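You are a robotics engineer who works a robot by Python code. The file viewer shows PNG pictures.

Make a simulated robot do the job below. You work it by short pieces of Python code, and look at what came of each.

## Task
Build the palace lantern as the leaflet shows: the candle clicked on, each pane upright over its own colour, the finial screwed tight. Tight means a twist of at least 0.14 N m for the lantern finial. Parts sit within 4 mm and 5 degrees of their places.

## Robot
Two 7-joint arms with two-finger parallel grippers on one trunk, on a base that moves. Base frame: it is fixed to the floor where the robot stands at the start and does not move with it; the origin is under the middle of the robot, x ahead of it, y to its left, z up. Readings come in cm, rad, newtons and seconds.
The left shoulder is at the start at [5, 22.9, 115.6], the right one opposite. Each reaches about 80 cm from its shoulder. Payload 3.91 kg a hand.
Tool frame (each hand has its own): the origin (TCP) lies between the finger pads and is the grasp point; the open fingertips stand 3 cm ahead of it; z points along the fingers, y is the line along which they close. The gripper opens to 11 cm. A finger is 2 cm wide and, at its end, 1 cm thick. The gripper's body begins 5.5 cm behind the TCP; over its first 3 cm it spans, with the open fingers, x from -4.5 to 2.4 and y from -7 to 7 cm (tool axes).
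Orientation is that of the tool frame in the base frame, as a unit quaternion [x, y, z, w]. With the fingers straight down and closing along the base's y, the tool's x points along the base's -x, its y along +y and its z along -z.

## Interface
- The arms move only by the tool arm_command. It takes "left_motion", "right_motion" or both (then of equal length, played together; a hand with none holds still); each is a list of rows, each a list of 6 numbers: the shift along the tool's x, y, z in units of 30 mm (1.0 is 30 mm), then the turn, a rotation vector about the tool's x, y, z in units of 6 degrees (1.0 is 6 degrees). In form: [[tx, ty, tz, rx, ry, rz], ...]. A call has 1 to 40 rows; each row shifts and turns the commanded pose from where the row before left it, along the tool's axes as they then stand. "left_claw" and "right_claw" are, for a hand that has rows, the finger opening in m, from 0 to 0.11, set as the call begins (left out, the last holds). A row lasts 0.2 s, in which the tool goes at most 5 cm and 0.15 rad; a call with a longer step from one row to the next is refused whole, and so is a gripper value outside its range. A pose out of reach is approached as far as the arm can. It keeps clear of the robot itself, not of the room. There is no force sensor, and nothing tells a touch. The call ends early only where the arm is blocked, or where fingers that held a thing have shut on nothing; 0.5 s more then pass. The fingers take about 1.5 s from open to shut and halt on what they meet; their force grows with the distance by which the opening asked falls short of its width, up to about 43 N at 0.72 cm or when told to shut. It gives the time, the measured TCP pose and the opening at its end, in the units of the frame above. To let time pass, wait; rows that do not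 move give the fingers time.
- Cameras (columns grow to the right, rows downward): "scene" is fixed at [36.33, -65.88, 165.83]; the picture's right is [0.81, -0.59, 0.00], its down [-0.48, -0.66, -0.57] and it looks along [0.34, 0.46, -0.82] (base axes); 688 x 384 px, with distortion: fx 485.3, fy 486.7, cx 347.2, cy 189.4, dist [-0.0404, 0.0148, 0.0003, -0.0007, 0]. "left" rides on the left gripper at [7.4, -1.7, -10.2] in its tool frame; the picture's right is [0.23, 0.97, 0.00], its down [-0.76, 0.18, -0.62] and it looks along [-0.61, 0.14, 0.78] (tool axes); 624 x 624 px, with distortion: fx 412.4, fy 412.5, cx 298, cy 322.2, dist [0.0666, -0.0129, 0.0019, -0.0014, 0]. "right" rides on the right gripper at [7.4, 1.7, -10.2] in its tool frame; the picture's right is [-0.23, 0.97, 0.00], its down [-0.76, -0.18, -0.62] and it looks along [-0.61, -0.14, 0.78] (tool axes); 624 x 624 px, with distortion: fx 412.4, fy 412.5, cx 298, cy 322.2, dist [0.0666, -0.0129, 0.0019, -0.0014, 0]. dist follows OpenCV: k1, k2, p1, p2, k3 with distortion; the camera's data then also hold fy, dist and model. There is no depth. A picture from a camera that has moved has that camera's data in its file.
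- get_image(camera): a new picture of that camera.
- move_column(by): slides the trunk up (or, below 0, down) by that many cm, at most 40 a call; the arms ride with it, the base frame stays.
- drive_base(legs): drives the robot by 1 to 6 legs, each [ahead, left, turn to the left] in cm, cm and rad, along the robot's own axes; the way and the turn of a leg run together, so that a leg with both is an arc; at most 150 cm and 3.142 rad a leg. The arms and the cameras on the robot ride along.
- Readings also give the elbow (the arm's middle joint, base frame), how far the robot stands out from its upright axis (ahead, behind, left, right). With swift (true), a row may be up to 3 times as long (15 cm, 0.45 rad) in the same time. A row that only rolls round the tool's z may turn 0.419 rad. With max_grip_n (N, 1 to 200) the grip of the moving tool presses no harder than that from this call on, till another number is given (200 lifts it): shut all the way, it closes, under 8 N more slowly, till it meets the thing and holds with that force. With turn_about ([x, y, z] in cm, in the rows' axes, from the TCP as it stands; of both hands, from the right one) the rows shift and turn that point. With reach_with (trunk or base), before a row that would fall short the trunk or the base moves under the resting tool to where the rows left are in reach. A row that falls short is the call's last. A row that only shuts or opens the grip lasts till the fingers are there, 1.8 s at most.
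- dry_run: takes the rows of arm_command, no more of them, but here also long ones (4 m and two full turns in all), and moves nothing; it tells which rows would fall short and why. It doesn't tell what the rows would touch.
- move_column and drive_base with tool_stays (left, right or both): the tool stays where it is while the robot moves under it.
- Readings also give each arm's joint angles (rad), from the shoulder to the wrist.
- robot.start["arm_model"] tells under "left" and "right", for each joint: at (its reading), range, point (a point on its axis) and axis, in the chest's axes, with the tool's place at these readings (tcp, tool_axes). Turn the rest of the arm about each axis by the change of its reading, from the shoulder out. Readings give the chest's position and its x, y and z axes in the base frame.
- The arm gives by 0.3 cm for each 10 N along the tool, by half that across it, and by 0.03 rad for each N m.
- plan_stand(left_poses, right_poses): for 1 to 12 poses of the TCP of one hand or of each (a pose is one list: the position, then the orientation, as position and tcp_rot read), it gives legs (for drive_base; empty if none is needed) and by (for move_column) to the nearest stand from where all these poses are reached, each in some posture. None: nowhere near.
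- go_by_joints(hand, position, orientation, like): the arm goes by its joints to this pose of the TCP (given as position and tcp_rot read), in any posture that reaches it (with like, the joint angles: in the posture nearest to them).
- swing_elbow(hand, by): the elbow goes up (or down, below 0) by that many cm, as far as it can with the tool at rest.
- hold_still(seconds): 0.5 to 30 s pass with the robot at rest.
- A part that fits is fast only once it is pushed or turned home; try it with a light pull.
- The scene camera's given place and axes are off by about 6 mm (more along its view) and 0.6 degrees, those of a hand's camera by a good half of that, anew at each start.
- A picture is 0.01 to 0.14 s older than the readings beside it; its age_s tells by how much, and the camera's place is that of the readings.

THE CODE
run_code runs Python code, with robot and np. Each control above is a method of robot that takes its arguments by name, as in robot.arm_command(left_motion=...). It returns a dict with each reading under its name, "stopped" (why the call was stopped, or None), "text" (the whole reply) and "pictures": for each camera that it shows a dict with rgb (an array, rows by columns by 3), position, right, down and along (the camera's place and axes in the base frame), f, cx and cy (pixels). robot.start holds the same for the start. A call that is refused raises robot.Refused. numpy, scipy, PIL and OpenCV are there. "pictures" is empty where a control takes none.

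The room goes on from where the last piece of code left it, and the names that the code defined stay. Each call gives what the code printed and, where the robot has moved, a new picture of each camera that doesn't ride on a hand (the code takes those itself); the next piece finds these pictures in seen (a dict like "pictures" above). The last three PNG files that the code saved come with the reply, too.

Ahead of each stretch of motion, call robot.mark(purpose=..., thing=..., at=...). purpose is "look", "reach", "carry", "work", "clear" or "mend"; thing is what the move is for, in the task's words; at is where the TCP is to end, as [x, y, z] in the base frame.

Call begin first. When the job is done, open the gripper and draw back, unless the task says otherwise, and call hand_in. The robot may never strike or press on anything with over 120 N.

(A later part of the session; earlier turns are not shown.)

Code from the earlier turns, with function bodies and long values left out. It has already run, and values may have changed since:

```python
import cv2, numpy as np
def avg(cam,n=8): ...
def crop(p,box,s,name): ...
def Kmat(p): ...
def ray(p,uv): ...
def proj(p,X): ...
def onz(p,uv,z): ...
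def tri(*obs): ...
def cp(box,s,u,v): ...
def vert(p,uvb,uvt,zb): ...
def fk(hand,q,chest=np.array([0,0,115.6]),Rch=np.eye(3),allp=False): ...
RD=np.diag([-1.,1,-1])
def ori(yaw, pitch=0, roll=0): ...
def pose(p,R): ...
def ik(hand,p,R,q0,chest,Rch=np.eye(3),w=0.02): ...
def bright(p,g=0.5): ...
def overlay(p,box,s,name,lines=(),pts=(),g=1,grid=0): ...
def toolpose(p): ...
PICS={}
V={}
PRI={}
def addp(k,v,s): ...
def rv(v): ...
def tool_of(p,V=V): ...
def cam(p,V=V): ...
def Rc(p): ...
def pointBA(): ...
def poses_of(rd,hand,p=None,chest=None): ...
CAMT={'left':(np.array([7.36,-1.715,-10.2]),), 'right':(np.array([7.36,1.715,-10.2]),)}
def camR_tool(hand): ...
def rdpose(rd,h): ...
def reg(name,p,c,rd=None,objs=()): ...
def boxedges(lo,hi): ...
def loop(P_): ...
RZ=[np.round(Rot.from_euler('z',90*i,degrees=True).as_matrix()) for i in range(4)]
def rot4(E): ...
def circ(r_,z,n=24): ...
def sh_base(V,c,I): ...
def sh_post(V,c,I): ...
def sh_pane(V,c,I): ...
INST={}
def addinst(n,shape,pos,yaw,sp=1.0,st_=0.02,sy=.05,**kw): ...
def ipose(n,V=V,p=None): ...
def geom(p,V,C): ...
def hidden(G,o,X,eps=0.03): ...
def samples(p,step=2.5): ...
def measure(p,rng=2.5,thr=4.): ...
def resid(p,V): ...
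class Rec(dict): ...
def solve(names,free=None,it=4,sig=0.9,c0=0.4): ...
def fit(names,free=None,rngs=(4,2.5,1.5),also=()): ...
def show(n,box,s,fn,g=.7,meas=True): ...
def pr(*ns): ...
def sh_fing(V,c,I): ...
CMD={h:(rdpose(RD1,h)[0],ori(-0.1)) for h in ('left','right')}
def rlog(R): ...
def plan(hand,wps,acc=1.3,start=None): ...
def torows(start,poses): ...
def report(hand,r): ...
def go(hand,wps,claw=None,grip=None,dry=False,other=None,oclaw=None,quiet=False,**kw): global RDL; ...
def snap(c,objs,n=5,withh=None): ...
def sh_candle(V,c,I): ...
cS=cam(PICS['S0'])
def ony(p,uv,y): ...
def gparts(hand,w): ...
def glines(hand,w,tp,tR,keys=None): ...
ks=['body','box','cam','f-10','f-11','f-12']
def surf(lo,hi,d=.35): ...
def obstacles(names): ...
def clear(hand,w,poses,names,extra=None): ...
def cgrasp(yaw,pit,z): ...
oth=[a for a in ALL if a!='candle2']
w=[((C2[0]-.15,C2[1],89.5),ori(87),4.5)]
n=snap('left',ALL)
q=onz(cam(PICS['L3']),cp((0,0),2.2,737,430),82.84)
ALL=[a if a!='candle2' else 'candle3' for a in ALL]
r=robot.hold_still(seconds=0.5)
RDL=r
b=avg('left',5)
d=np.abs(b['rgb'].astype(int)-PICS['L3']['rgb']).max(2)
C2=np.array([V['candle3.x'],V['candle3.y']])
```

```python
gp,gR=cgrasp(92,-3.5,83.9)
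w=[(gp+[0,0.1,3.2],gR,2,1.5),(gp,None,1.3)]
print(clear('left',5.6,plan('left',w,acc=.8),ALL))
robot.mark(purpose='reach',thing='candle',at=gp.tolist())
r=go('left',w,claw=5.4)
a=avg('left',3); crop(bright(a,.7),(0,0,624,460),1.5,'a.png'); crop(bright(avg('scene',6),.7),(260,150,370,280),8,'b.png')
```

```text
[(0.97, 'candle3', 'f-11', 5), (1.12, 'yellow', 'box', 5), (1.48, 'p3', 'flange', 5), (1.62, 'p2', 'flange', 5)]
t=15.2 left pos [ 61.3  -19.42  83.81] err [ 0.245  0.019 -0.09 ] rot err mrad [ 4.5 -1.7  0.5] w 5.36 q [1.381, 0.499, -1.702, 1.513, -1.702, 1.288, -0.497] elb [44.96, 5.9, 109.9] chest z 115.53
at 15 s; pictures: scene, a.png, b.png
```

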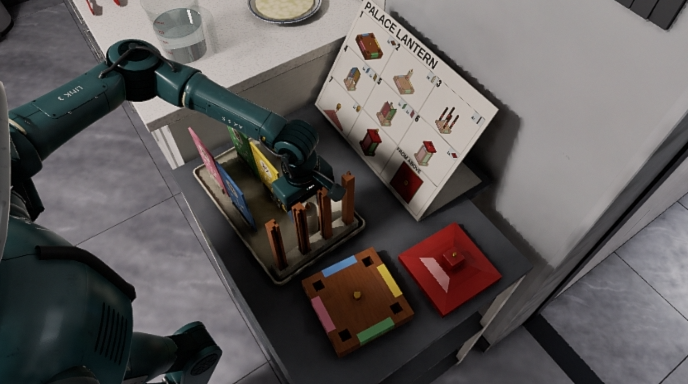

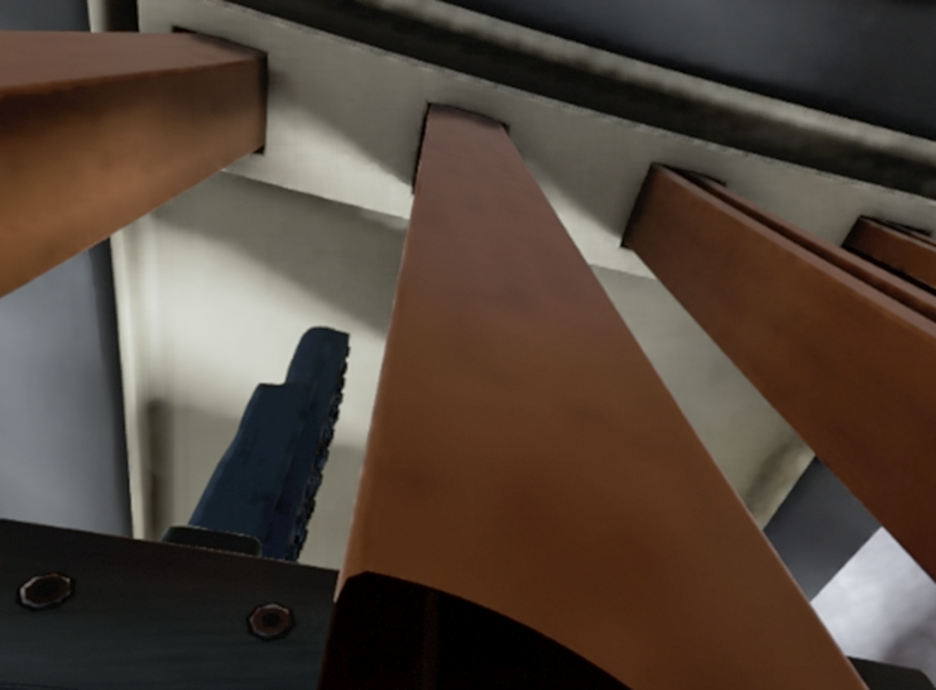

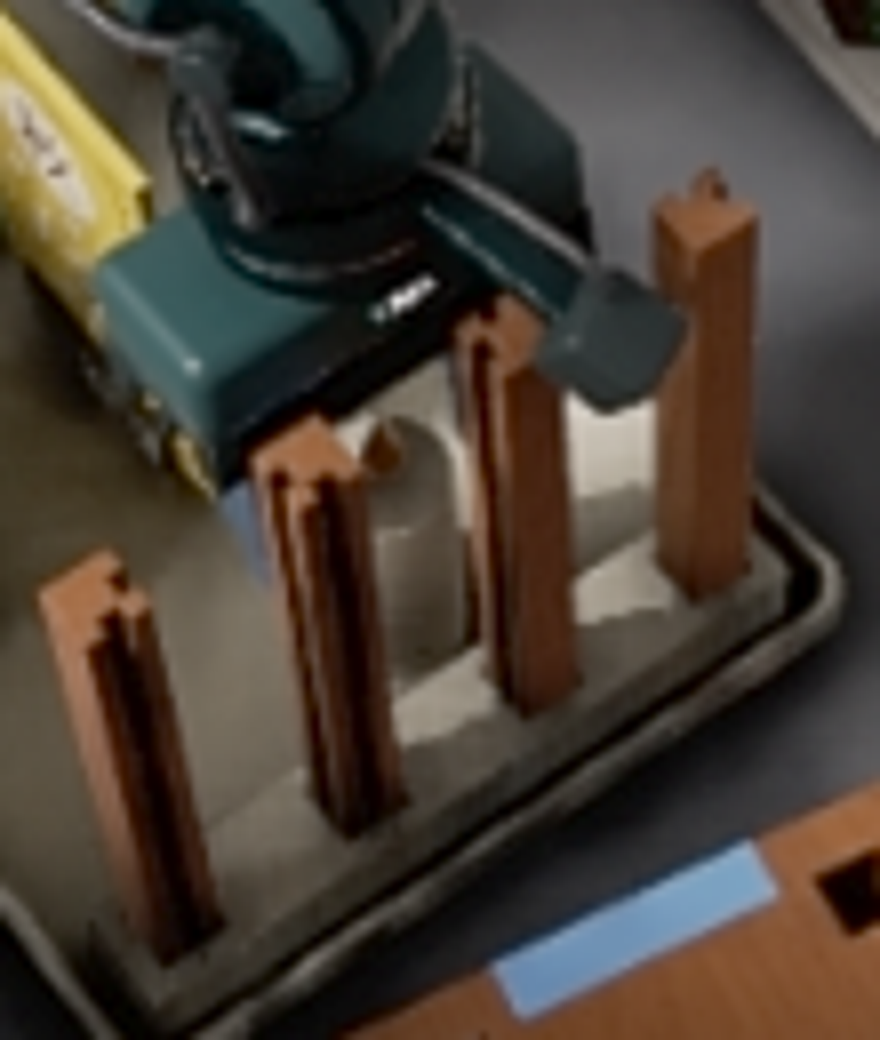

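```python
r=go('left',[],claw=0,grip=40)
gpose=rdpose(r,'left')
assert 3.0<r['left_gripper_width']<3.8
B=np.array([V['base.x'],V['base.y'],V['base.z']])
robot.mark(purpose='carry',thing='candle',at=[B[0],B[1],86.6])
w=[(gp+[0,0.4,8],None,3,3),(gp+[0,0,20.8],ori(70,-3.5),4.5,3),((B[0],B[1]+4,104.2),ori(25,-3.5),4.5,4),((B[0]-.15,B[1],96),ori(2,-3.5),4.5,2),((B[0]-.15,B[1],91),None,2.5,1),((B[0]-.15,B[1],89.0),None,1)]
ex={'held':(np.zeros(3),np.eye(3),(-2.4,-1.8,1),(1.8,1.8,8.6))}
print(clear('left',3.6,plan('left',w),oth,ex)); go('left',w,dry=True)
r=go('left',w)
addinst('candleH',sh_candle,(0.05,0,-1.0),0,sp=.3,st_=0.03,sy=0,held='left',foot=True); addp('candleH.b',np.radians(-3.5),.03); addp('C.H',7.5,.15); PRI['candleH.y']=(0,.03);PRI['candleH.z']=(82.84-gpose[0][2],.1)
ALL=oth
n=snap('left',ALL+['candleH']); s=snap('scene',ALL+['candleH'],10,{'left':n}); fit([n,s],also=list(PICS),rngs=(6,3,1.5)); pr('candleH','left',n,'C','base')
t,R=ipose('candleH',V,PICS[n]); print('foot-peg',t-R[:,2]*V['C.H']-ipose('base')[0],'axis',R[:,2])
show(n,(100,0,524,400),3,'a.png'); show(s,(290,210,430,365),7,'b.png')
```

```text
t=16.0 left pos [ 61.29 -19.4   83.81] err [ 0.235  0.039 -0.09 ] rot err mrad [ 3.1 -3.1  0.6] w 3.41 q [1.381, 0.499, -1.702, 1.513, -1.702, 1.288, -0.497] elb [44.96, 5.9, 109.9] chest z 115.53 
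[(1.13, 'p3', 'held', 5), (1.22, 'yellow', 'box', 0), (1.8, 'p4', 'body', 0), (1.81, 'p2', 'body', 0)]
20 rows: every row is in reach
t=20.5 left pos [ 59.17 -38.84  88.98] err [ 0.189 -0.023 -0.02 ] rot err mrad [ 1.1 -1.  -0.9] w 3.41 q [1.45, -0.084, -1.653, 1.105, -1.588, 1.473, -1.916] elb [47.8, -11.76, 111.32] chest z 115.51 
{'L4': (855, 0.19), 'S5': (266, 0.13)}
candleH [-0.001  0.019 -1.042  0.075 -2.172  0.   ] +- [0.05  0.015 0.07  0.159 0.261 0.   ]
left [-0.172 -0.1   -0.348 -0.168 -0.138 -0.333] +- [0.011 0.045 0.056 0.049 0.041 0.037]
L4 [-0.029  0.069 -0.002 -0.004 -0.004 -0.014] +- [0.023 0.024 0.029 0.049 0.049 0.042]
{'C.r': 1.795, 'C.H': 7.308}
base [ 59.179 -38.855  78.051   0.01    0.001  -8.195] +- [0.03  0.024 0.081 0.027 0.027 0.053]
foot-peg [-0.279  0.11   2.585] axis [ 0.023 -0.     1.   ]
at 20 s; pictures: scene, a.png, b.png
```

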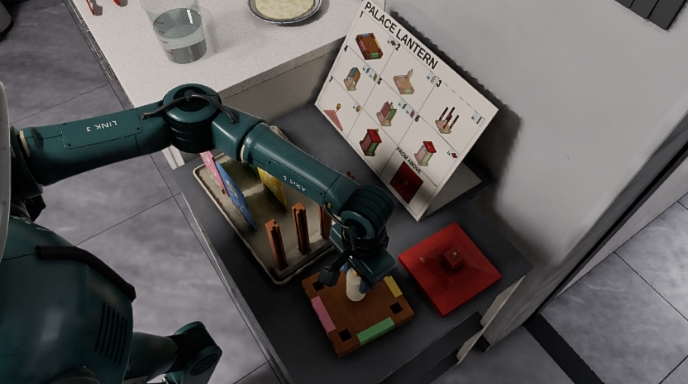

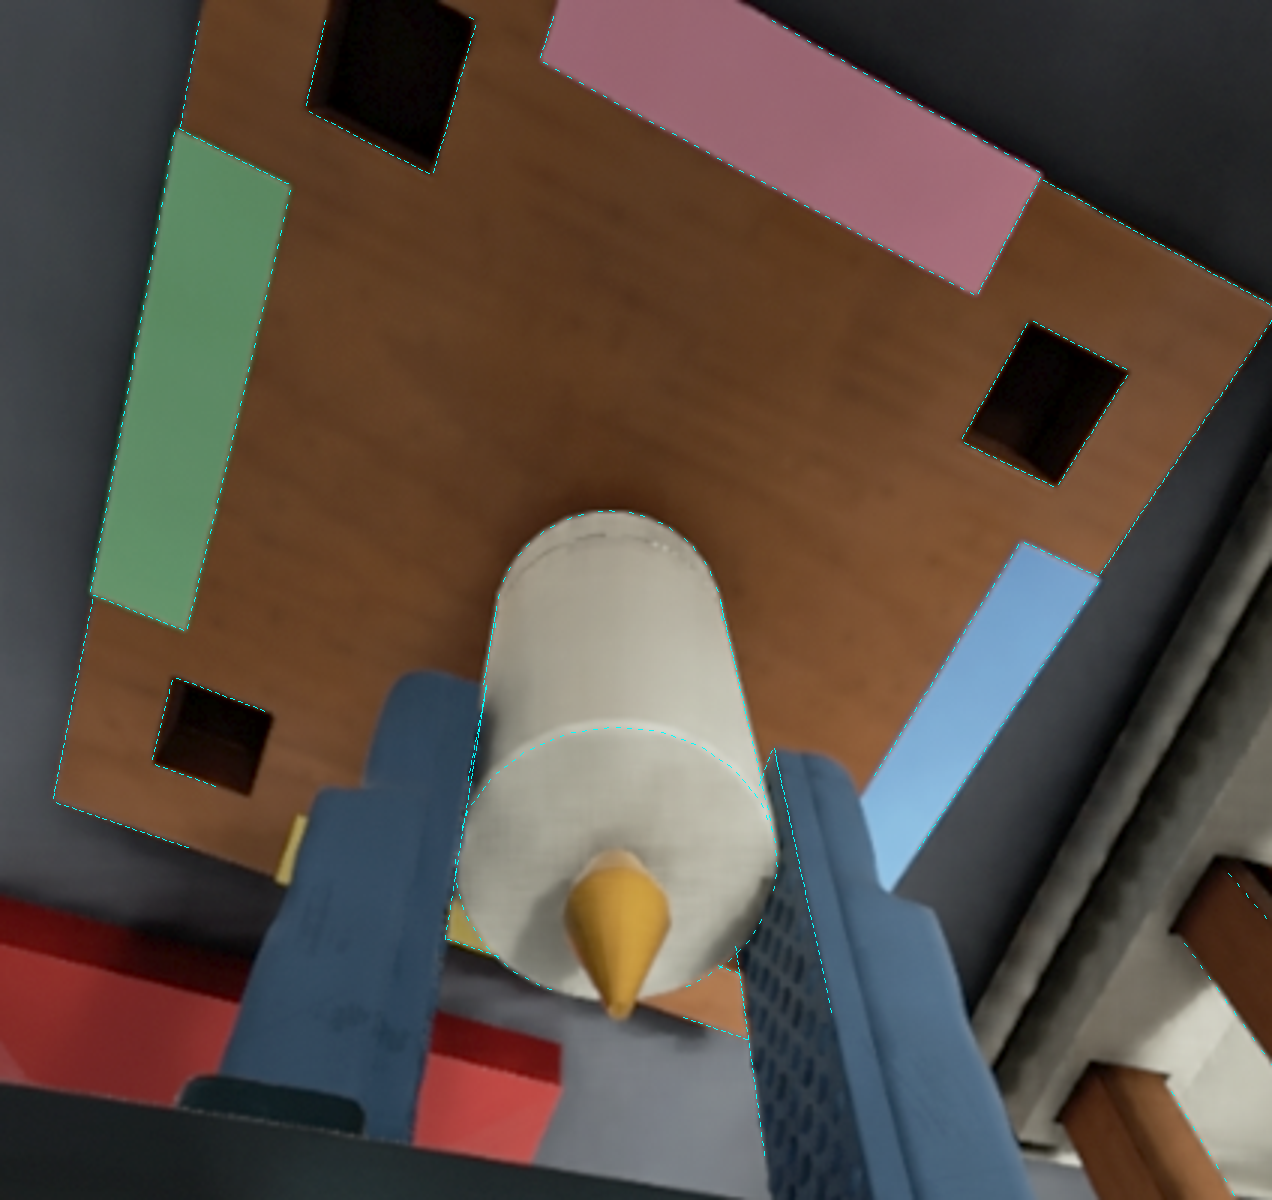

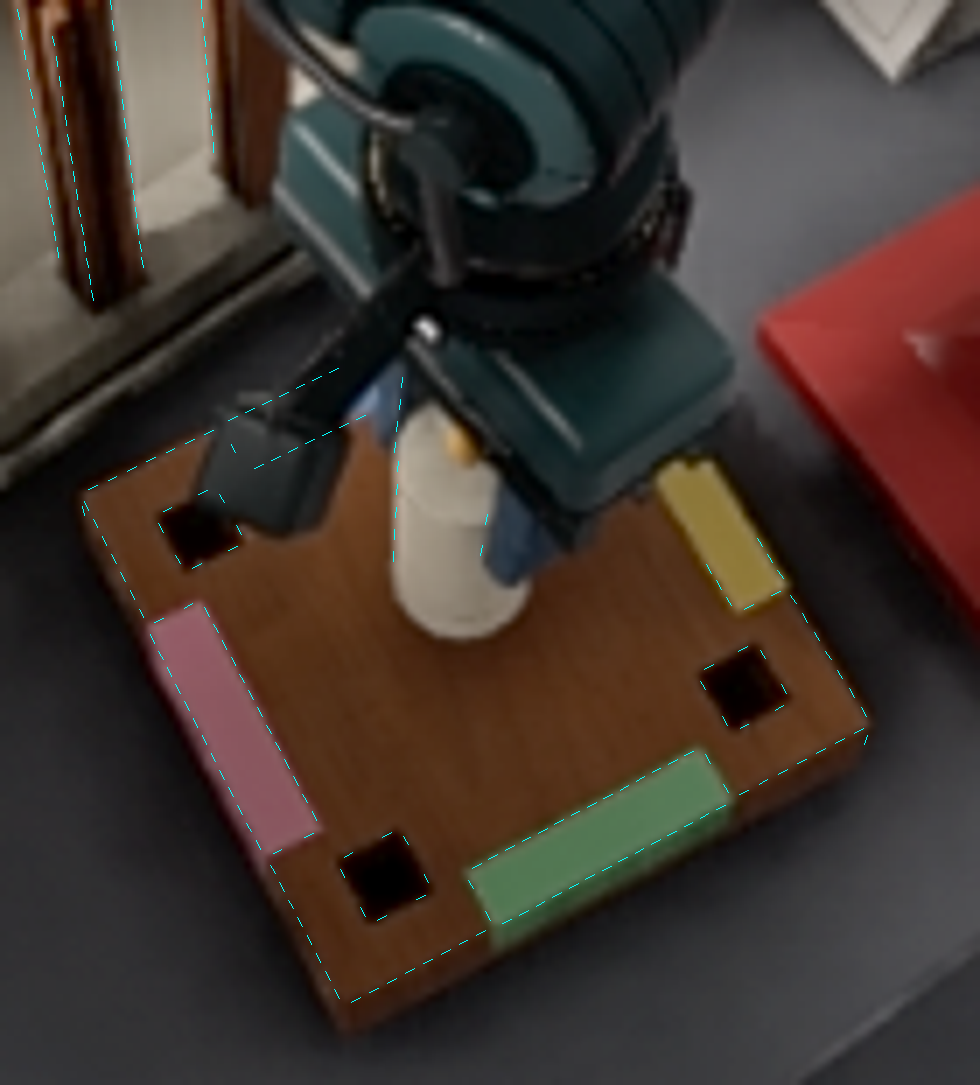

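```python
def samples(p,step=2.5):
    C=cam(p); G=geom(p,V,C); E=np.concatenate([g[1] for g in G]); own=sum([[g[0]]*len(g[1]) for g in G],[])
    a=proj(C,E[:,0]); b=proj(C,E[:,1]); Ln=np.linalg.norm(a-b,axis=1); idx=[];ts=[]
    cz=(E-C['position'])@C['_R']
    for i,l in enumerate(Ln):
        if l<(0.8 if own[i].startswith(('cand','fin_','peg','stud')) else 4) or l>3000 or cz[i,:,2].min()<1: continue
        n=max(1,min(40,int((l-3)/step))); m=min(.5,2/l)
        for t in (np.linspace(m,1-m,n) if n>1 else [.5]): idx.append(i);ts.append(t)
    idx=np.array(idx);ts=np.array(ts); d=E[idx,1]-E[idx,0]; X=E[idx,0]+ts[:,None]*d
    uv=proj(C,X); tg=proj(C,X+d*1e-3)-uv; tg/=np.linalg.norm(tg,axis=1)[:,None]; H,W=p['rgb'].shape[:2]
    cc=(X-C['position'])@C['_R']
    for h,nm in p.get('with',{}).items():
        t,R=tool_of(PICS[nm]); G=G+[('x',None,[((-1.4,-1.4,-2.5),(1.4,1.4,0))],t+R@CAMT[h][0],R@camR_tool(h)),('x',None,[((-4,-4,-24),(4,4,-10)),((2,-2.5,-14),(8,2.5,-11))],t,R)]
    ok=~hidden(G,C['position'],X)&(uv[:,0]>5)&(uv[:,0]<W-6)&(uv[:,1]>5)&(uv[:,1]<H-6)&(np.hypot(cc[:,0],cc[:,1])<1.3*cc[:,2])
    return idx[ok],ts[ok],uv[ok],tg[ok],np.array(own)[idx[ok]]
def sh_candle(V,c,I):
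    r_,H=V['C.r'],V['C.H']; a=np.arctan2(c[1],c[0]); b=np.arccos(min(1,r_/np.hypot(c[0],c[1])))
    E=circ(r_*1.006,0)
    if I.get('held'): E=[e if e[0][0]>-.5 else (e[0],np.array(e[0])+1e-5) for e in E]
    for s in (-1,1):
        x,y=r_*np.cos(a+s*b),r_*np.sin(a+s*b); E.append(((x,y,0),(x,y,-H if np.hypot(c[0],c[1])>3 else -.001)))
    if I.get('foot'): E+=circ(r_*1.006,-H)
    return np.array(E,float),[('cyl',r_*.995,-H,0),('cyl',.6,0,2.8)]
for k in ('candle','candle2','candle3','candleH'): INST[k]['shape']=sh_candle
INST['candle']['foot']=True
def sh_peg(V,c,I): return np.array(circ(V['G.r'],0,12),float),[]
addp('G.r',.55,.1); addinst('peg',sh_peg,(59.2,-38.85,78.95),0,st_=0,sy=0)
for k in ('L1','R0','S0'): PICS[k]['objs'].append('peg')
fit(list(PICS),rngs=(2.5,1.5)); pr('candle','candleH','peg','left',n,'C','base','B','P','G')
t,R=ipose('candleH',V,PICS[n]); print('foot-peg',t-R[:,2]*V['C.H']-ipose('base')[0],'axis',R[:,2])
c0=ipose('candle')[0]
overlay(cam(PICS[n]),(230,150,380,360),6,'a.png',pts=[([t+R[:,2]*h for h in (0,2.4,2.6,2.8)],'blue')],g=.8)
overlay(cam(PICS['L1']),(380,290,460,400),10,'b.png',lines=[([c0+e[0],c0+e[1]],'cyan') for e in np.array(circ(1.8,-V['C.H']))],pts=[([c0+[0,0,h] for h in (0,2.4,2.6,2.8)],'blue')],g=.8)
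show(s,(330,260,390,320),14,'c.png')
```

```text
{'S0': (465, 0.11), 'L0': (427, 0.19), 'L1': (1355, 0.15), 'R0': (601, 0.19), 'R1': (337, 0.17), 'L2': (373, 0.32), 'S2': (432, 0.11), 'L3': (885, 0.24), 'S3': (420, 0.11), 'L4': (828, 0.17), 'S5': (262, 0.11)}
candle [ 67.135 -13.526  82.987  -0.002  -0.002   0.   ] +- [0.1   0.084 0.143 0.057 0.057 0.   ]
candleH [-0.11  -0.003 -1.001  0.226 -3.226  0.   ] +- [0.049 0.019 0.068 0.177 0.32  0.   ]
peg [ 59.222 -38.869  78.955   0.      0.      0.   ] +- [0.089 0.038 0.159 0.    0.    0.   ]
left [-0.169 -0.113 -0.327 -0.161 -0.146 -0.331] +- [0.011 0.041 0.05  0.048 0.041 0.037]
L4 [-0.031  0.063 -0.004 -0.004 -0.004 -0.014] +- [0.023 0.024 0.028 0.049 0.049 0.042]
{'C.r': 1.796, 'C.H': 7.418}
base [ 59.175 -38.862  78.025   0.009   0.001  -8.201] +- [0.029 0.024 0.074 0.027 0.027 0.053]
{'B.W': 8.009, 'B.Wp': 8.065, 'B.s': 5.505, 'B.h': 0.943, 'B.pl': 3.614, 'B.pi': 6.402}
{'P.w': 0.878, 'P.g': 0.31, 'P.d': 0.446, 'P.L': 15.5, 'P.f': 0.8, 'P.L2': 18.0}
{'G.r': 0.675}
foot-peg [-0.249  0.109  2.544] axis [ 0.005 -0.003  1.   ]
at 20 s; pictures: a.png, b.png, c.png
```

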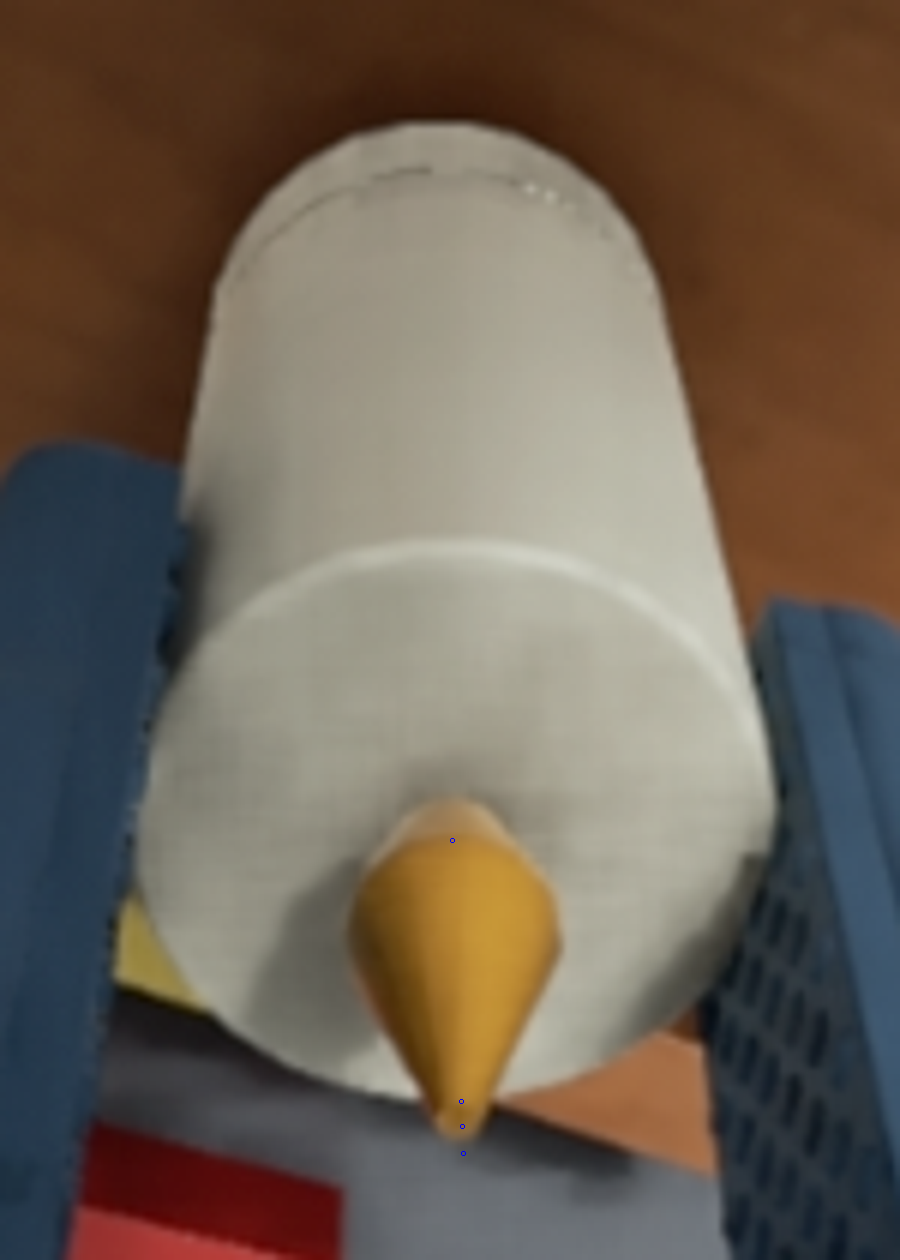

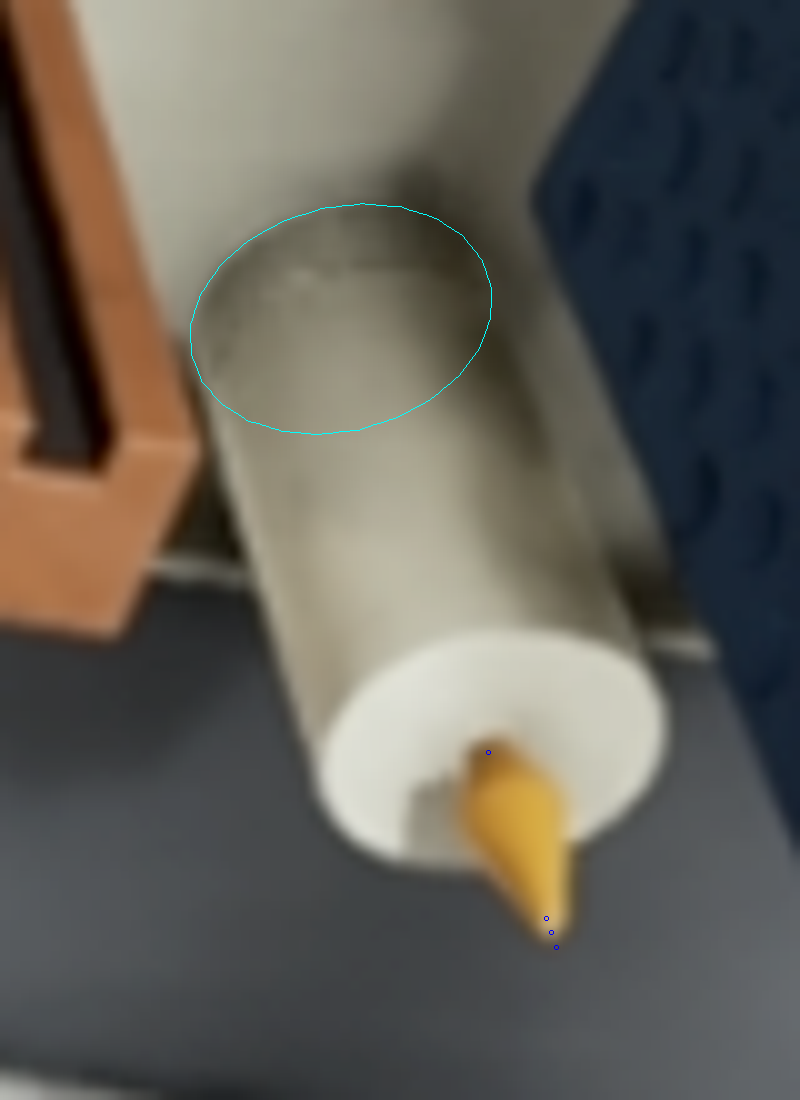

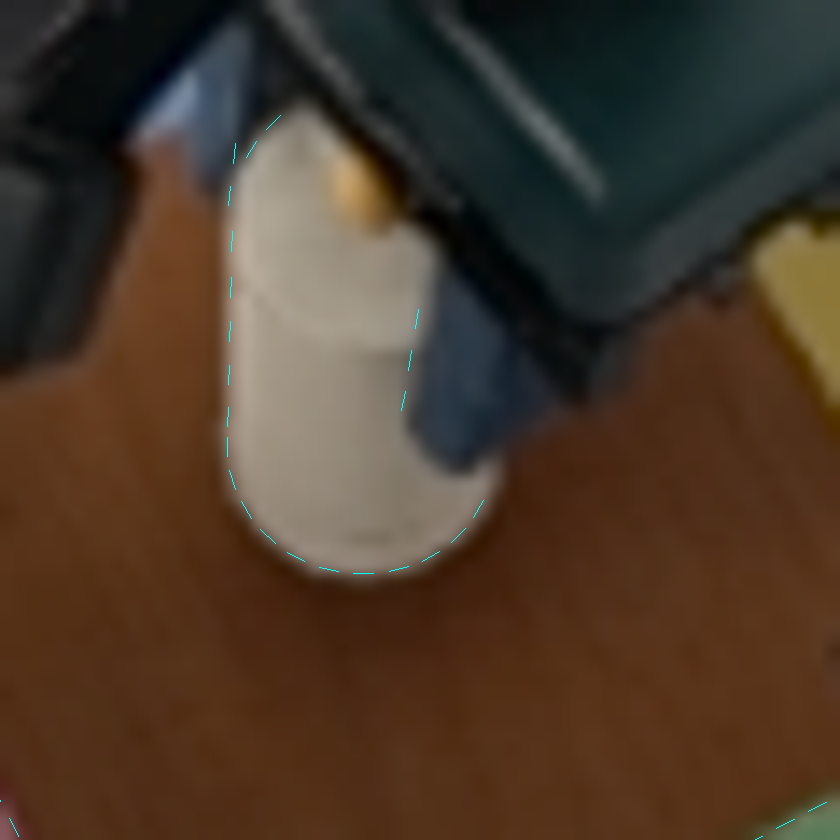

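```python
def rel(hand,d,speed=.6,dR=None,**kw):
    p,R=CMD[hand]; return go(hand,[(p+np.array(d),R if dR is None else rv(dR)@R,speed)],**kw)
def quick(c,objs,rngs=(5,2.5,1.5),free=(),n=4):
    nm=snap(c,objs,n); fit([nm],free=lambda k:k.startswith(nm+'.') or k.split('.')[0] in free,rngs=rngs); return nm
def cfoot(n):
    t,R=ipose('candleH',V,PICS[n]); d=t-R[:,2]*V['C.H']-ipose('base')[0]; print('foot-peg',d,'axis',R[:,2]); return d
r=rel('left',(0.24,-0.11,-1.25),.5)
n=quick('left',ALL+['candleH']); d=cfoot(n); pr(n)
```

```text
t=21.4 left pos [ 59.41 -39.05  87.73] err [ 0.189 -0.123 -0.02 ] rot err mrad [ 1.1 -1.  -0.9] w 3.41 q [1.429, -0.099, -1.665, 1.068, -1.599, 1.456, -1.934] elb [47.37, -11.94, 111.0] chest z 115.51 
{'L6': (807, 0.2)}
foot-peg [-0.015 -0.074  1.261] axis [ 0.006 -0.004  1.   ]
L6 [-0.038  0.089 -0.024  0.002  0.015 -0.005] +- [0.008 0.009 0.007 0.046 0.044 0.018]
at 21 s; pictures: scene
```

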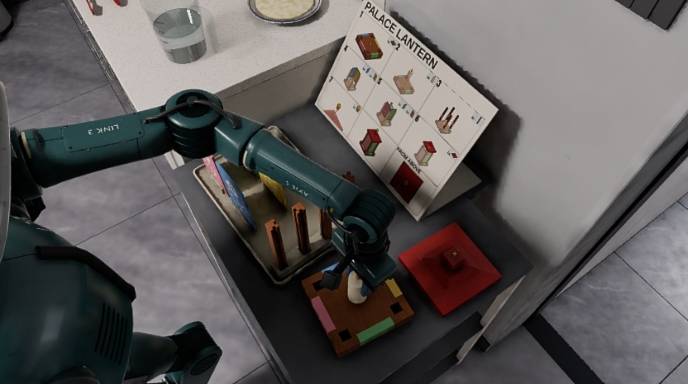

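```python
p,R=CMD['left']
robot.mark(purpose='work',thing='candle',at=(p+[0,.05,-1.3]).tolist())
r=go('left',[(p+[0.01,.06,-.3],None,.3,.1),(p+[0.01,.06,-1.9],None,.4)])
n=quick('left',ALL+['candleH']); d=cfoot(n); pr(n)
show(n,(100,0,524,400),2.5,'a.png')
```

```text
t=22.8 left pos [ 59.35 -38.86  86.51] err [0.119 0.007 0.66 ] rot err mrad [-0.9 -1.1 -0.8] w 3.41 q [1.408, -0.103, -1.677, 1.054, -1.611, 1.435, -1.943] elb [47.19, -12.53, 110.23] chest z 115.5 
{'L7': (810, 0.2)}
foot-peg [-0.03   0.001  0.062] axis [ 0.004 -0.001  1.   ]
L7 [-0.018  0.015 -0.012 -0.026  0.001 -0.06 ] +- [0.007 0.009 0.006 0.045 0.043 0.018]
at 23 s; pictures: scene, a.png
```

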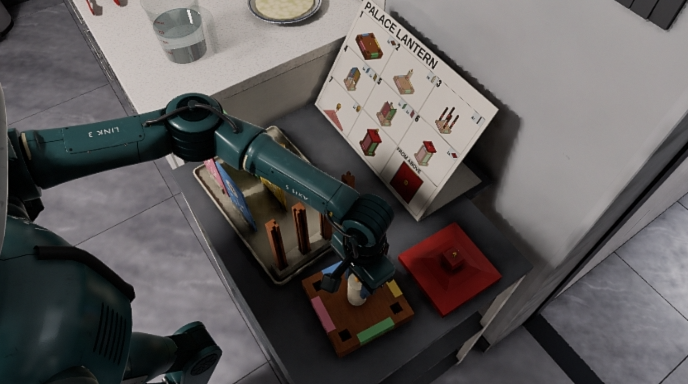

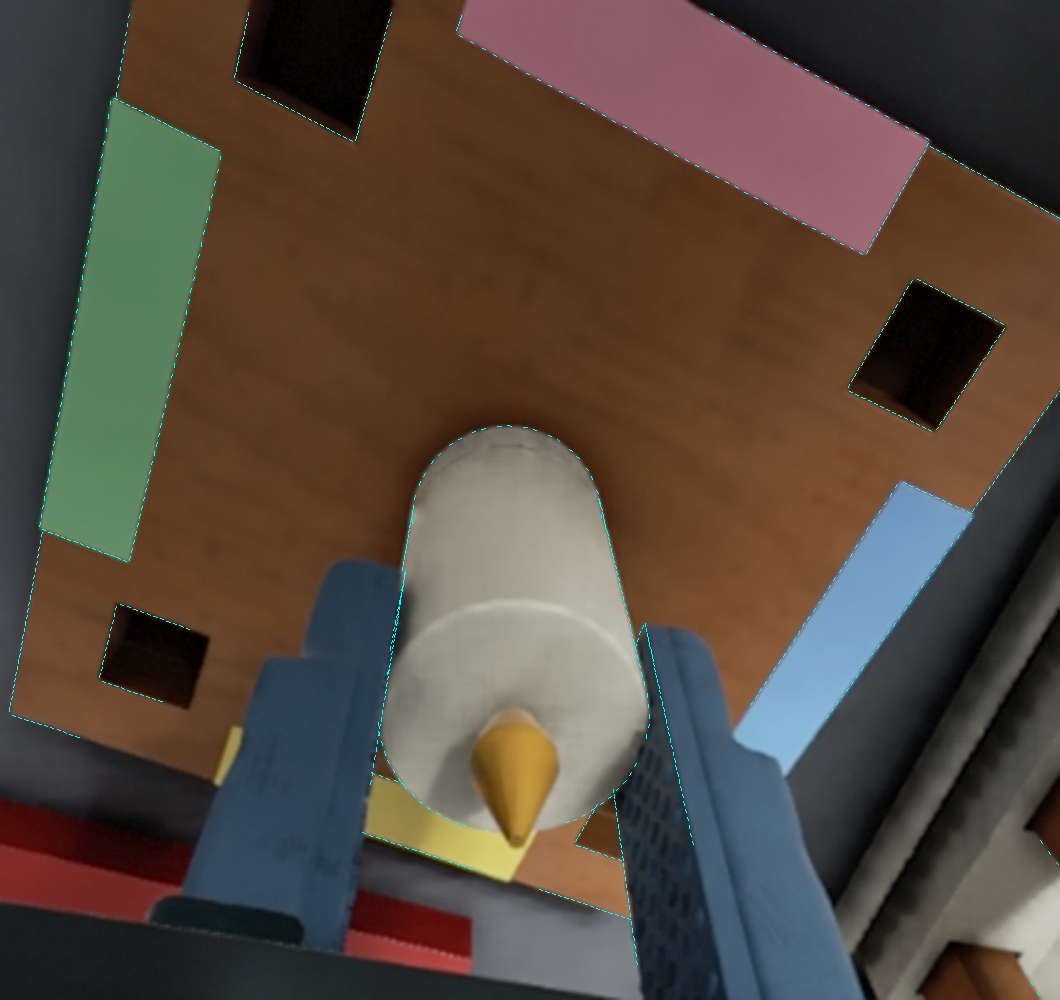

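```python
robot.mark(purpose='work',thing='candle',at=(CMD['left'][0]+[0,0,.9]).tolist())
r=rel('left',(0,0,.92),.4)
n=quick('left',['base','candleH']); d=cfoot(n); pr(n)
```

```text
t=23.6 left pos [ 59.35 -38.85  86.51] err [ 0.119  0.017 -0.26 ] rot err mrad [-0.9 -1.1 -0.8] w 3.41 q [1.41, -0.098, -1.677, 1.065, -1.611, 1.435, -1.937] elb [47.74, -12.22, 109.98] chest z 115.52 
{'L8': (742, 0.19)}
foot-peg [-0.031  0.003  0.063] axis [ 0.004 -0.001  1.   ]
L8 [-0.019  0.009 -0.011 -0.031 -0.007 -0.057] +- [0.007 0.009 0.006 0.046 0.044 0.021]
at 24 s; pictures: scene
```

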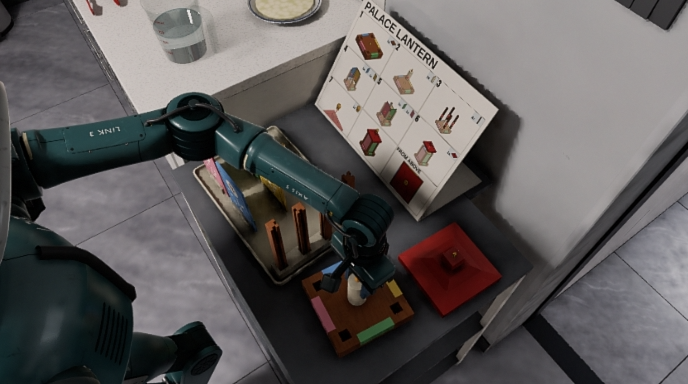

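```python
robot.mark(purpose='clear',thing='candle',at=(CMD['left'][0]+[0,0,12]).tolist())
r=go('left',[],claw=5.0)
addinst('candleB',sh_candle,ipose('base')[0]+[0,0,7.48],0,sp=.05,st_=0.003,sy=0,foot=True)
ALL=ALL+['candleB']
def pgrasp(n,pit):
    t,R=ipose(n); return t+[0,0,-1.5],ori(np.degrees(V[n+'.yaw']),pit)
gp,gR=pgrasp('p3',10); gp=gp+[-.2-.13,0,0]
p,R=CMD['left']
w=[(p+[0,0,9],None,4,3),(gp+[0,-4,8.5],gR,4.5,3),(gp+[0,0,7],None,3,1.5),(gp+[0,0,1.5],None,2.5,.5),(gp,None,.9)]
print(clear('left',5,plan('left',w),ALL))
robot.mark(purpose='reach',thing='post',at=gp.tolist())
r=go('left',w)
n=quick('left',ALL); pr(n); t,R=tool_of(PICS[n]); print('post in tool',(R@RD).T@(ipose('p3')[0]-t))
show(n,(0,0,624,460),2,'a.png')
```

```text
t=24.2 left pos [ 59.36 -38.87  86.71] err [ 0.129 -0.003 -0.06 ] rot err mrad [-5.  -3.1 -2.7] w 5.04 q [1.414, -0.096, -1.674, 1.066, -1.609, 1.436, -1.937] elb [47.31, -12.25, 110.45] chest z 115.55 
[(0.67, 'candleB', 'f10', 0), (1.61, 'p3', 'f-10', 9), (3.14, 'p2', 'f-12', 12), (3.86, 'p4', 'f-10', 9)]
t=27.3 left pos [ 62.21 -24.11  92.12] err [ 0.195 -0.03   0.025] rot err mrad [-3.6  4.2  3.9] w 5.04 q [1.538, 0.396, -1.672, 1.6, -1.77, 1.403, -1.869] elb [46.59, 2.77, 114.31] chest z 115.54 
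{'L9': (881, 0.21)}
L9 [-0.11   0.059 -0.001  0.075  0.019 -0.001] +- [0.004 0.003 0.008 0.021 0.017 0.018]
post in tool [ 0.498 -0.038  1.419]
at 27 s; pictures: scene, a.png
```

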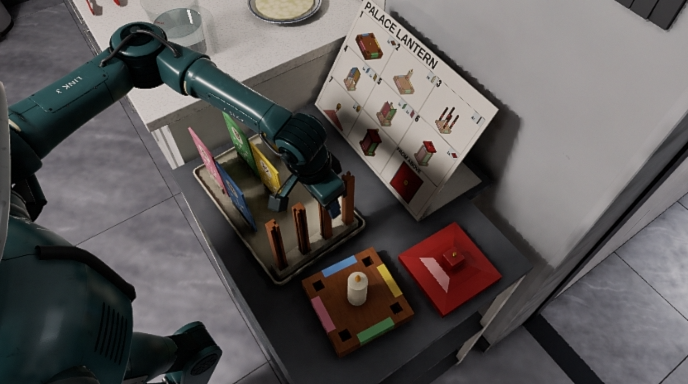

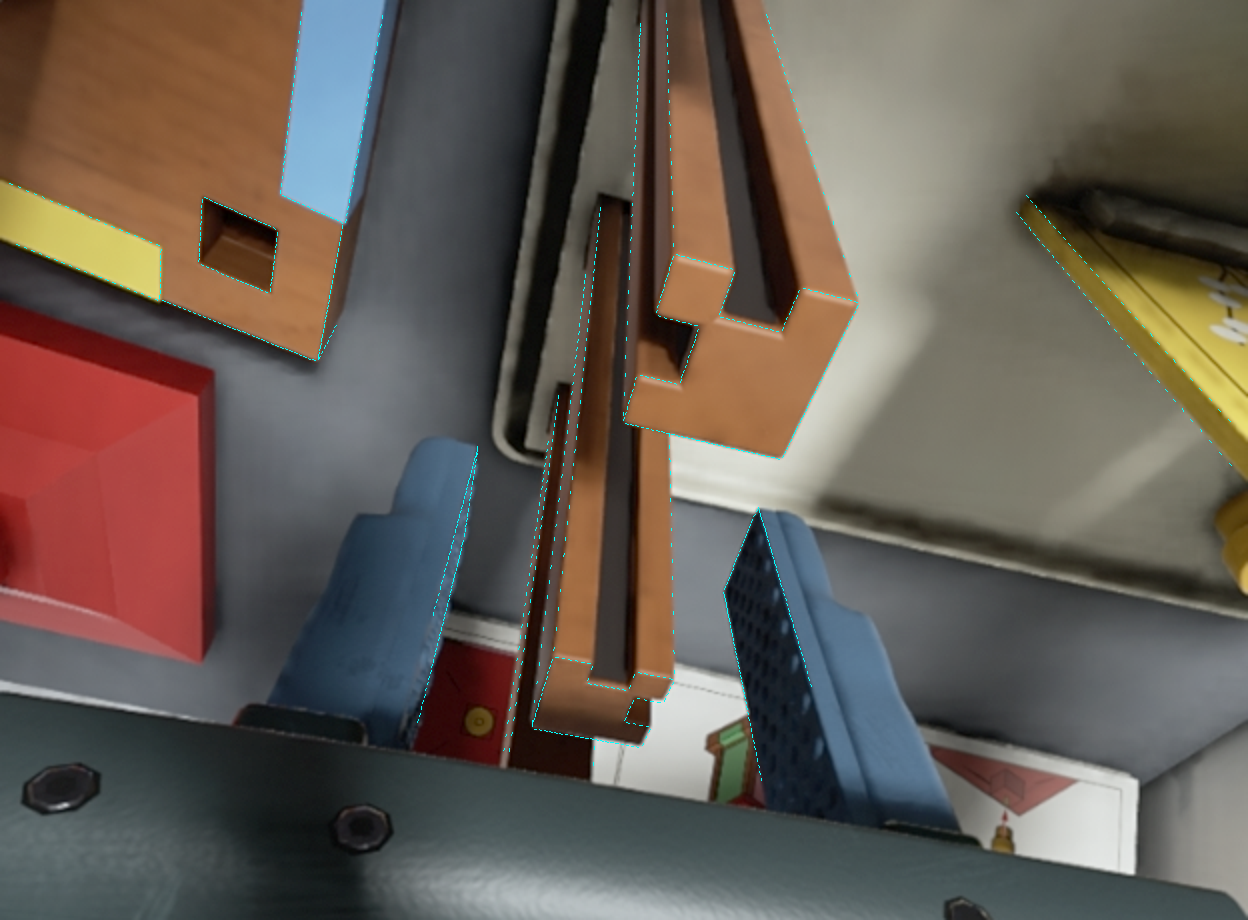

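```python
def sh_post(V,c,I):
    w,g,d=V['P.w'],V['P.g'],V['P.d']; L=V['P.L2'] if I.get('foot') else V['P.L']
    top=[(-w,-w),(w,-w),(w,-g),(d,-g),(d,g),(w,g),(w,w),(g,w),(g,d),(-g,d),(-g,w),(-w,w)]
    E=loop([(x,y,0) for x,y in top])+[((x,y,0),(x,y,-L)) for x,y in ((-w,-w),(w,-w),(w,w),(-w,w))]
    if I.get('foot'): E+=loop([(x,y,-L) for x,y in ((-w,-w),(w,-w),(w,w),(-w,w))])
    if I.get('grooves'): E+=[((x,y,0),(x,y,-14.5)) for x,y in ((w,-g),(w,g),(g,w),(-g,w))]
    return np.array(E,float)@RZ[I['k']].T,[((-w,-w,-L),(w,w,0))]
for k in ('p1','p2','p3','p4'): INST[k]['shape']=sh_post
addp('P.L2',18.1,.15)
def hold(n,pic,hn,hand='left',**kw):
    t,R=tool_of(PICS[pic]); G=R@RD; a,A=ipose(n); x=G.T@(a-t); M=G.T@A
    I={k:v for k,v in INST[n].items() if k!='shape'}; I.update(kw); I['held']=hand
    addinst(hn,INST[n]['shape'],(x[0],0,x[2]),0,sp=.05,st_=.006,sy=.006,**I); addp(hn+'.b',np.arctan2(M[0,2],M[2,2]),.006)
def hole(sx,sy):
    t,R=ipose('base'); return t+R@[5.5*sx,5.5*sy,0]
def tool_for(hn,local,P_,Robj):
    """tool pose that puts the held part's local point at P_ with part orientation Robj"""
    t,R=ipose(hn); G=Robj@R.T; return P_-G@(t+R@np.array(local)),G@RD
def pfoot(n,hn,H):
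    t,R=ipose(hn,V,PICS[n]); d=t-R[:,2]*V['P.L2']-H; e=rlog(R@rv([0,0,-V['base.yaw']])); print('foot-hole',d,'rot deg',np.degrees(e)); return d,e
def heldbox(hn):
    t,R=ipose(hn); lo,hi=INST[hn]['shape'](V,np.array([30,0,0.]),INST[hn])[1][0]; return {'held':(RD@t,RD@R,lo,hi)}
hold('p3',n,'p3H',foot=True,grooves=True); ALL.remove('p3')
r=go('left',[],claw=0,grip=40); assert 1.3<r['left_gripper_width']<1.9
H=hole(1,-1); RB=rv([0,0,V['base.yaw']])
tp_,tR_=tool_for('p3H',(0,0,-V['P.L2']),H+[-.15,0,1.3],RB)
p,R=CMD['left']
w=[(p+[0.1,0,3],None,1.5,1),(p+[0.1,0,7.5],None,3,2.5),((65,-37,p[2]+8),tR_,4,3),(tp_+[0,0,3.5],None,3,1.5),(tp_+[0,0,1],None,1.5,.3),(tp_,None,.6)]
print(clear('left',1.8,plan('left',w),ALL,heldbox('p3H'))); go('left',w,dry=True)
robot.mark(purpose='carry',thing='post',at=(tp_-[0,0,3.5]).tolist())
r=go('left',w)
n=snap('left',ALL+['p3H']); s=snap('scene',ALL+['p3H'],10,{'left':n}); fit([n,s],also=list(PICS),rngs=(6,3,1.5)); pr('p3H','left',n,'P','base')
d,e=pfoot(n,'p3H',H)
show(n,(150,0,450,400),3.2,'a.png'); show(s,(330,210,440,350),7,'b.png')
```

```text
t=28.2 left pos [ 62.21 -24.11  92.12] err [ 0.195 -0.03   0.025] rot err mrad [-3.6  4.2  3.9] w 1.73 q [1.538, 0.396, -1.672, 1.6, -1.77, 1.403, -1.869] elb [46.59, 2.77, 114.31] chest z 115.54 
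[(1.3, 'base', 'held', 14), (2.62, 'candleB', 'held', 9), (3.08, 'p2', 'f12', 0), (3.38, 'p4', 'held', 4)]
15 rows: every row is in reach
t=31.6 left pos [ 63.51 -45.11  96.05] err [ 0.072 -0.055  0.109] rot err mrad [ 1.3 -7.5  4.7] w 1.75 q [1.583, -0.288, -1.625, 0.869, -1.679, 1.443, -2.114] elb [46.17, -17.87, 115.67] chest z 115.54 
{'L10': (711, 0.16), 'S11': (304, 0.11)}
p3H [ 0.51  -0.008  1.428 -0.065 10.08  -0.291] +- [0.031 0.011 0.039 0.06  0.159 0.25 ]
left [-0.17  -0.092 -0.377 -0.165 -0.163 -0.341] +- [0.008 0.027 0.033 0.036 0.03  0.032]
L10 [ 0.005  0.051 -0.065  0.031 -0.009 -0.053] +- [0.022 0.021 0.022 0.048 0.05  0.037]
{'P.w': 0.876, 'P.g': 0.312, 'P.d': 0.437, 'P.L': 15.5, 'P.f': 0.8, 'P.L2': 18.013}
base [ 59.203 -38.907  78.077   0.027   0.009  -8.158] +- [0.018 0.015 0.047 0.025 0.025 0.038]
foot-hole [-0.053  0.026  1.439] rot deg [ 0.079 -0.147 -0.178]
at 32 s; pictures: scene, a.png, b.png
```

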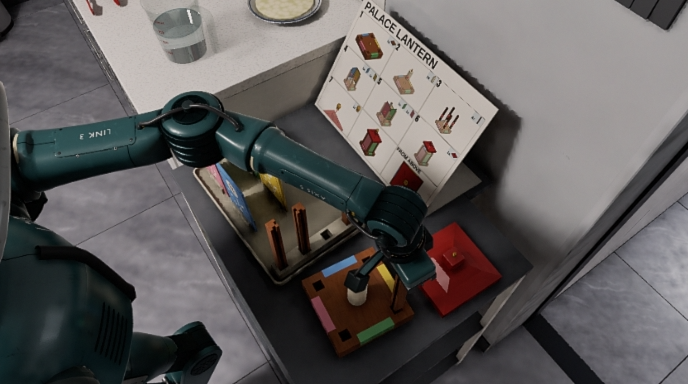

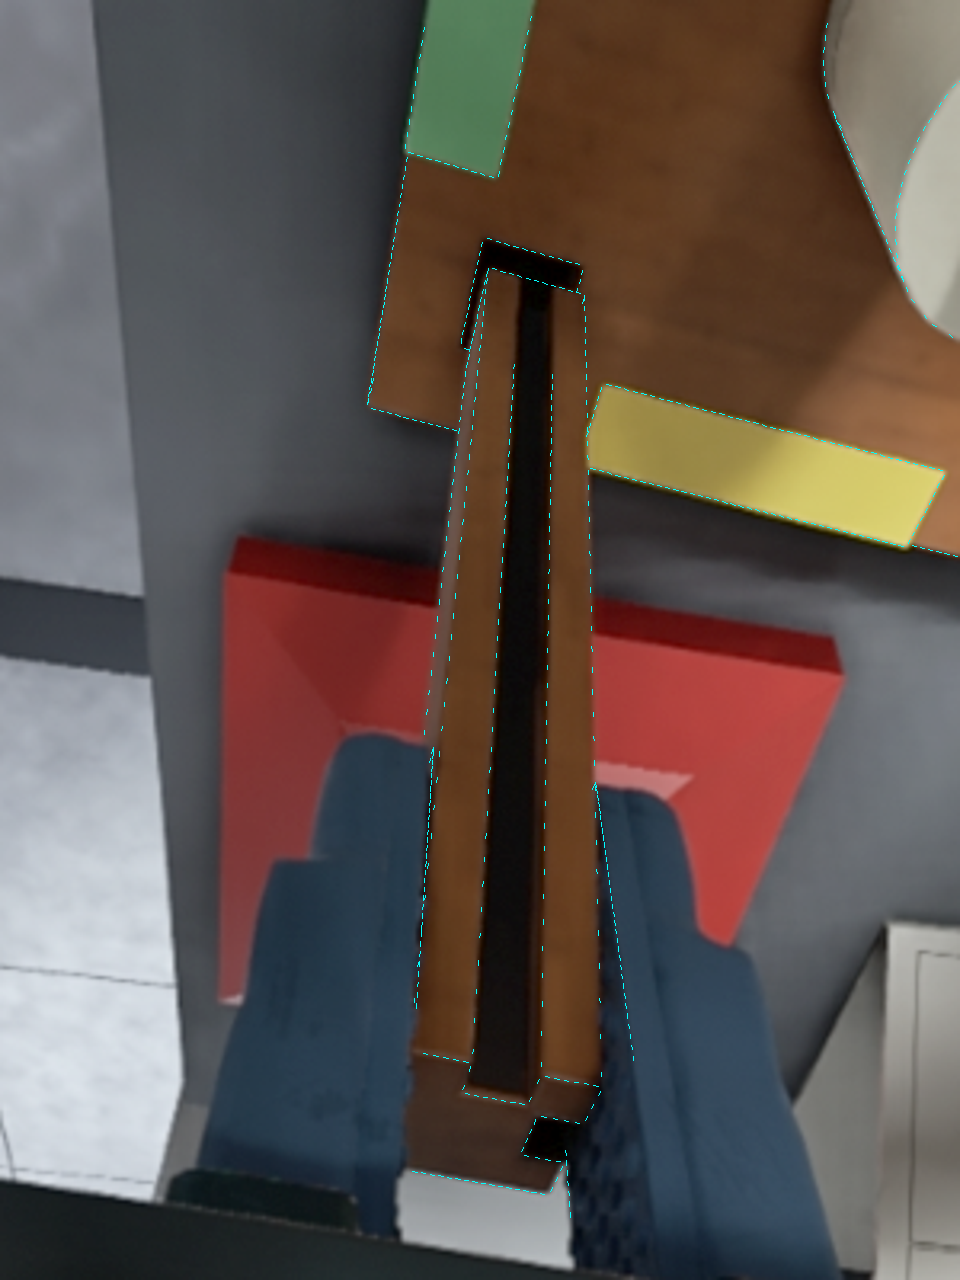

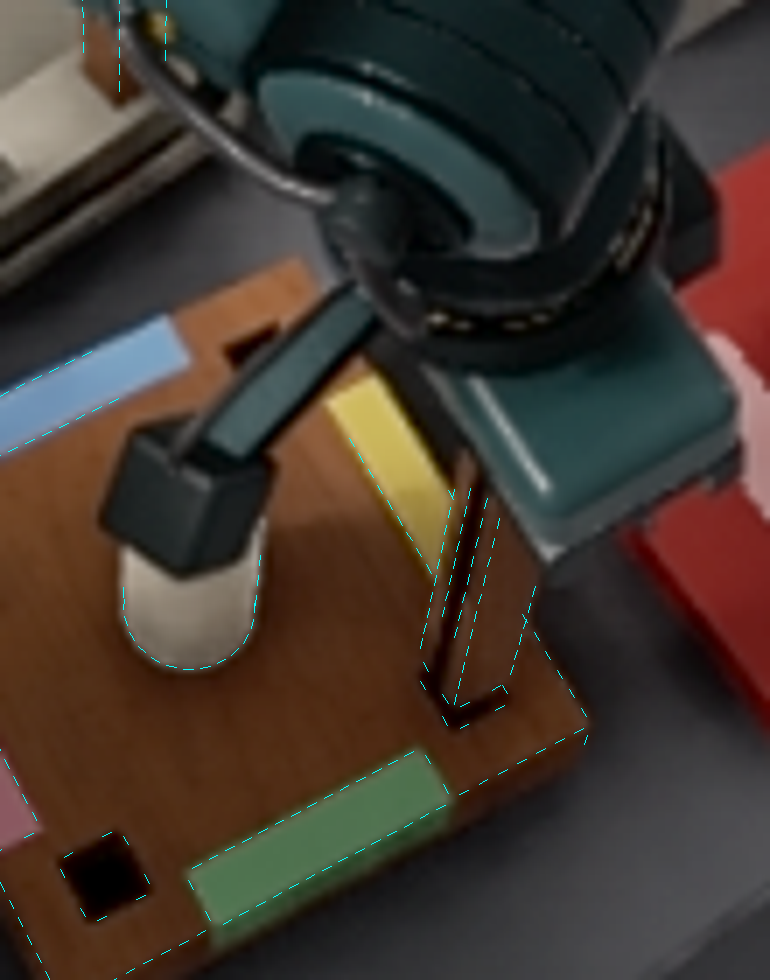

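```python
def correct(hand,n,hn,local,d,e,dz,speed=.45,gain=1.0,rg=1.0):
    """shift the held part's local point by -d[:2], turn by -e about it, and move dz"""
    t,R=ipose(hn); p,Rt=CMD[hand]; off=Rt@RD@(t+R@np.array(local)); D=rv(-rg*np.array(e))
    return p+off+np.array([-gain*d[0],-gain*d[1],dz])-D@off,D@Rt
H=hole(1,-1); d,e=pfoot(n,'p3H',H)
q,Q=correct('left',n,'p3H',(0,0,-18),d,e*0,.35-d[2])
r=go('left',[(q,Q,.45)])
n=quick('left',ALL+['p3H']); d,e=pfoot(n,'p3H',H)
show(n,(260,40,380,160),8,'a.png')
```

```text
foot-hole [-0.085  0.068  1.39 ] rot deg [ 0.079 -0.147 -0.178]
t=32.5 left pos [ 63.64 -44.87  94.9 ] err [ 0.117  0.252 -0.001] rot err mrad [ 1.4 -5.5  4.7] w 1.75 q [1.562, -0.29, -1.637, 0.859, -1.688, 1.426, -2.117] elb [46.5, -18.14, 115.05] chest z 115.54 
{'L12': (718, 0.18)}
foot-hole [0.042 0.145 0.27 ] rot deg [ 0.049 -0.105 -0.161]
at 33 s; pictures: scene, a.png
```

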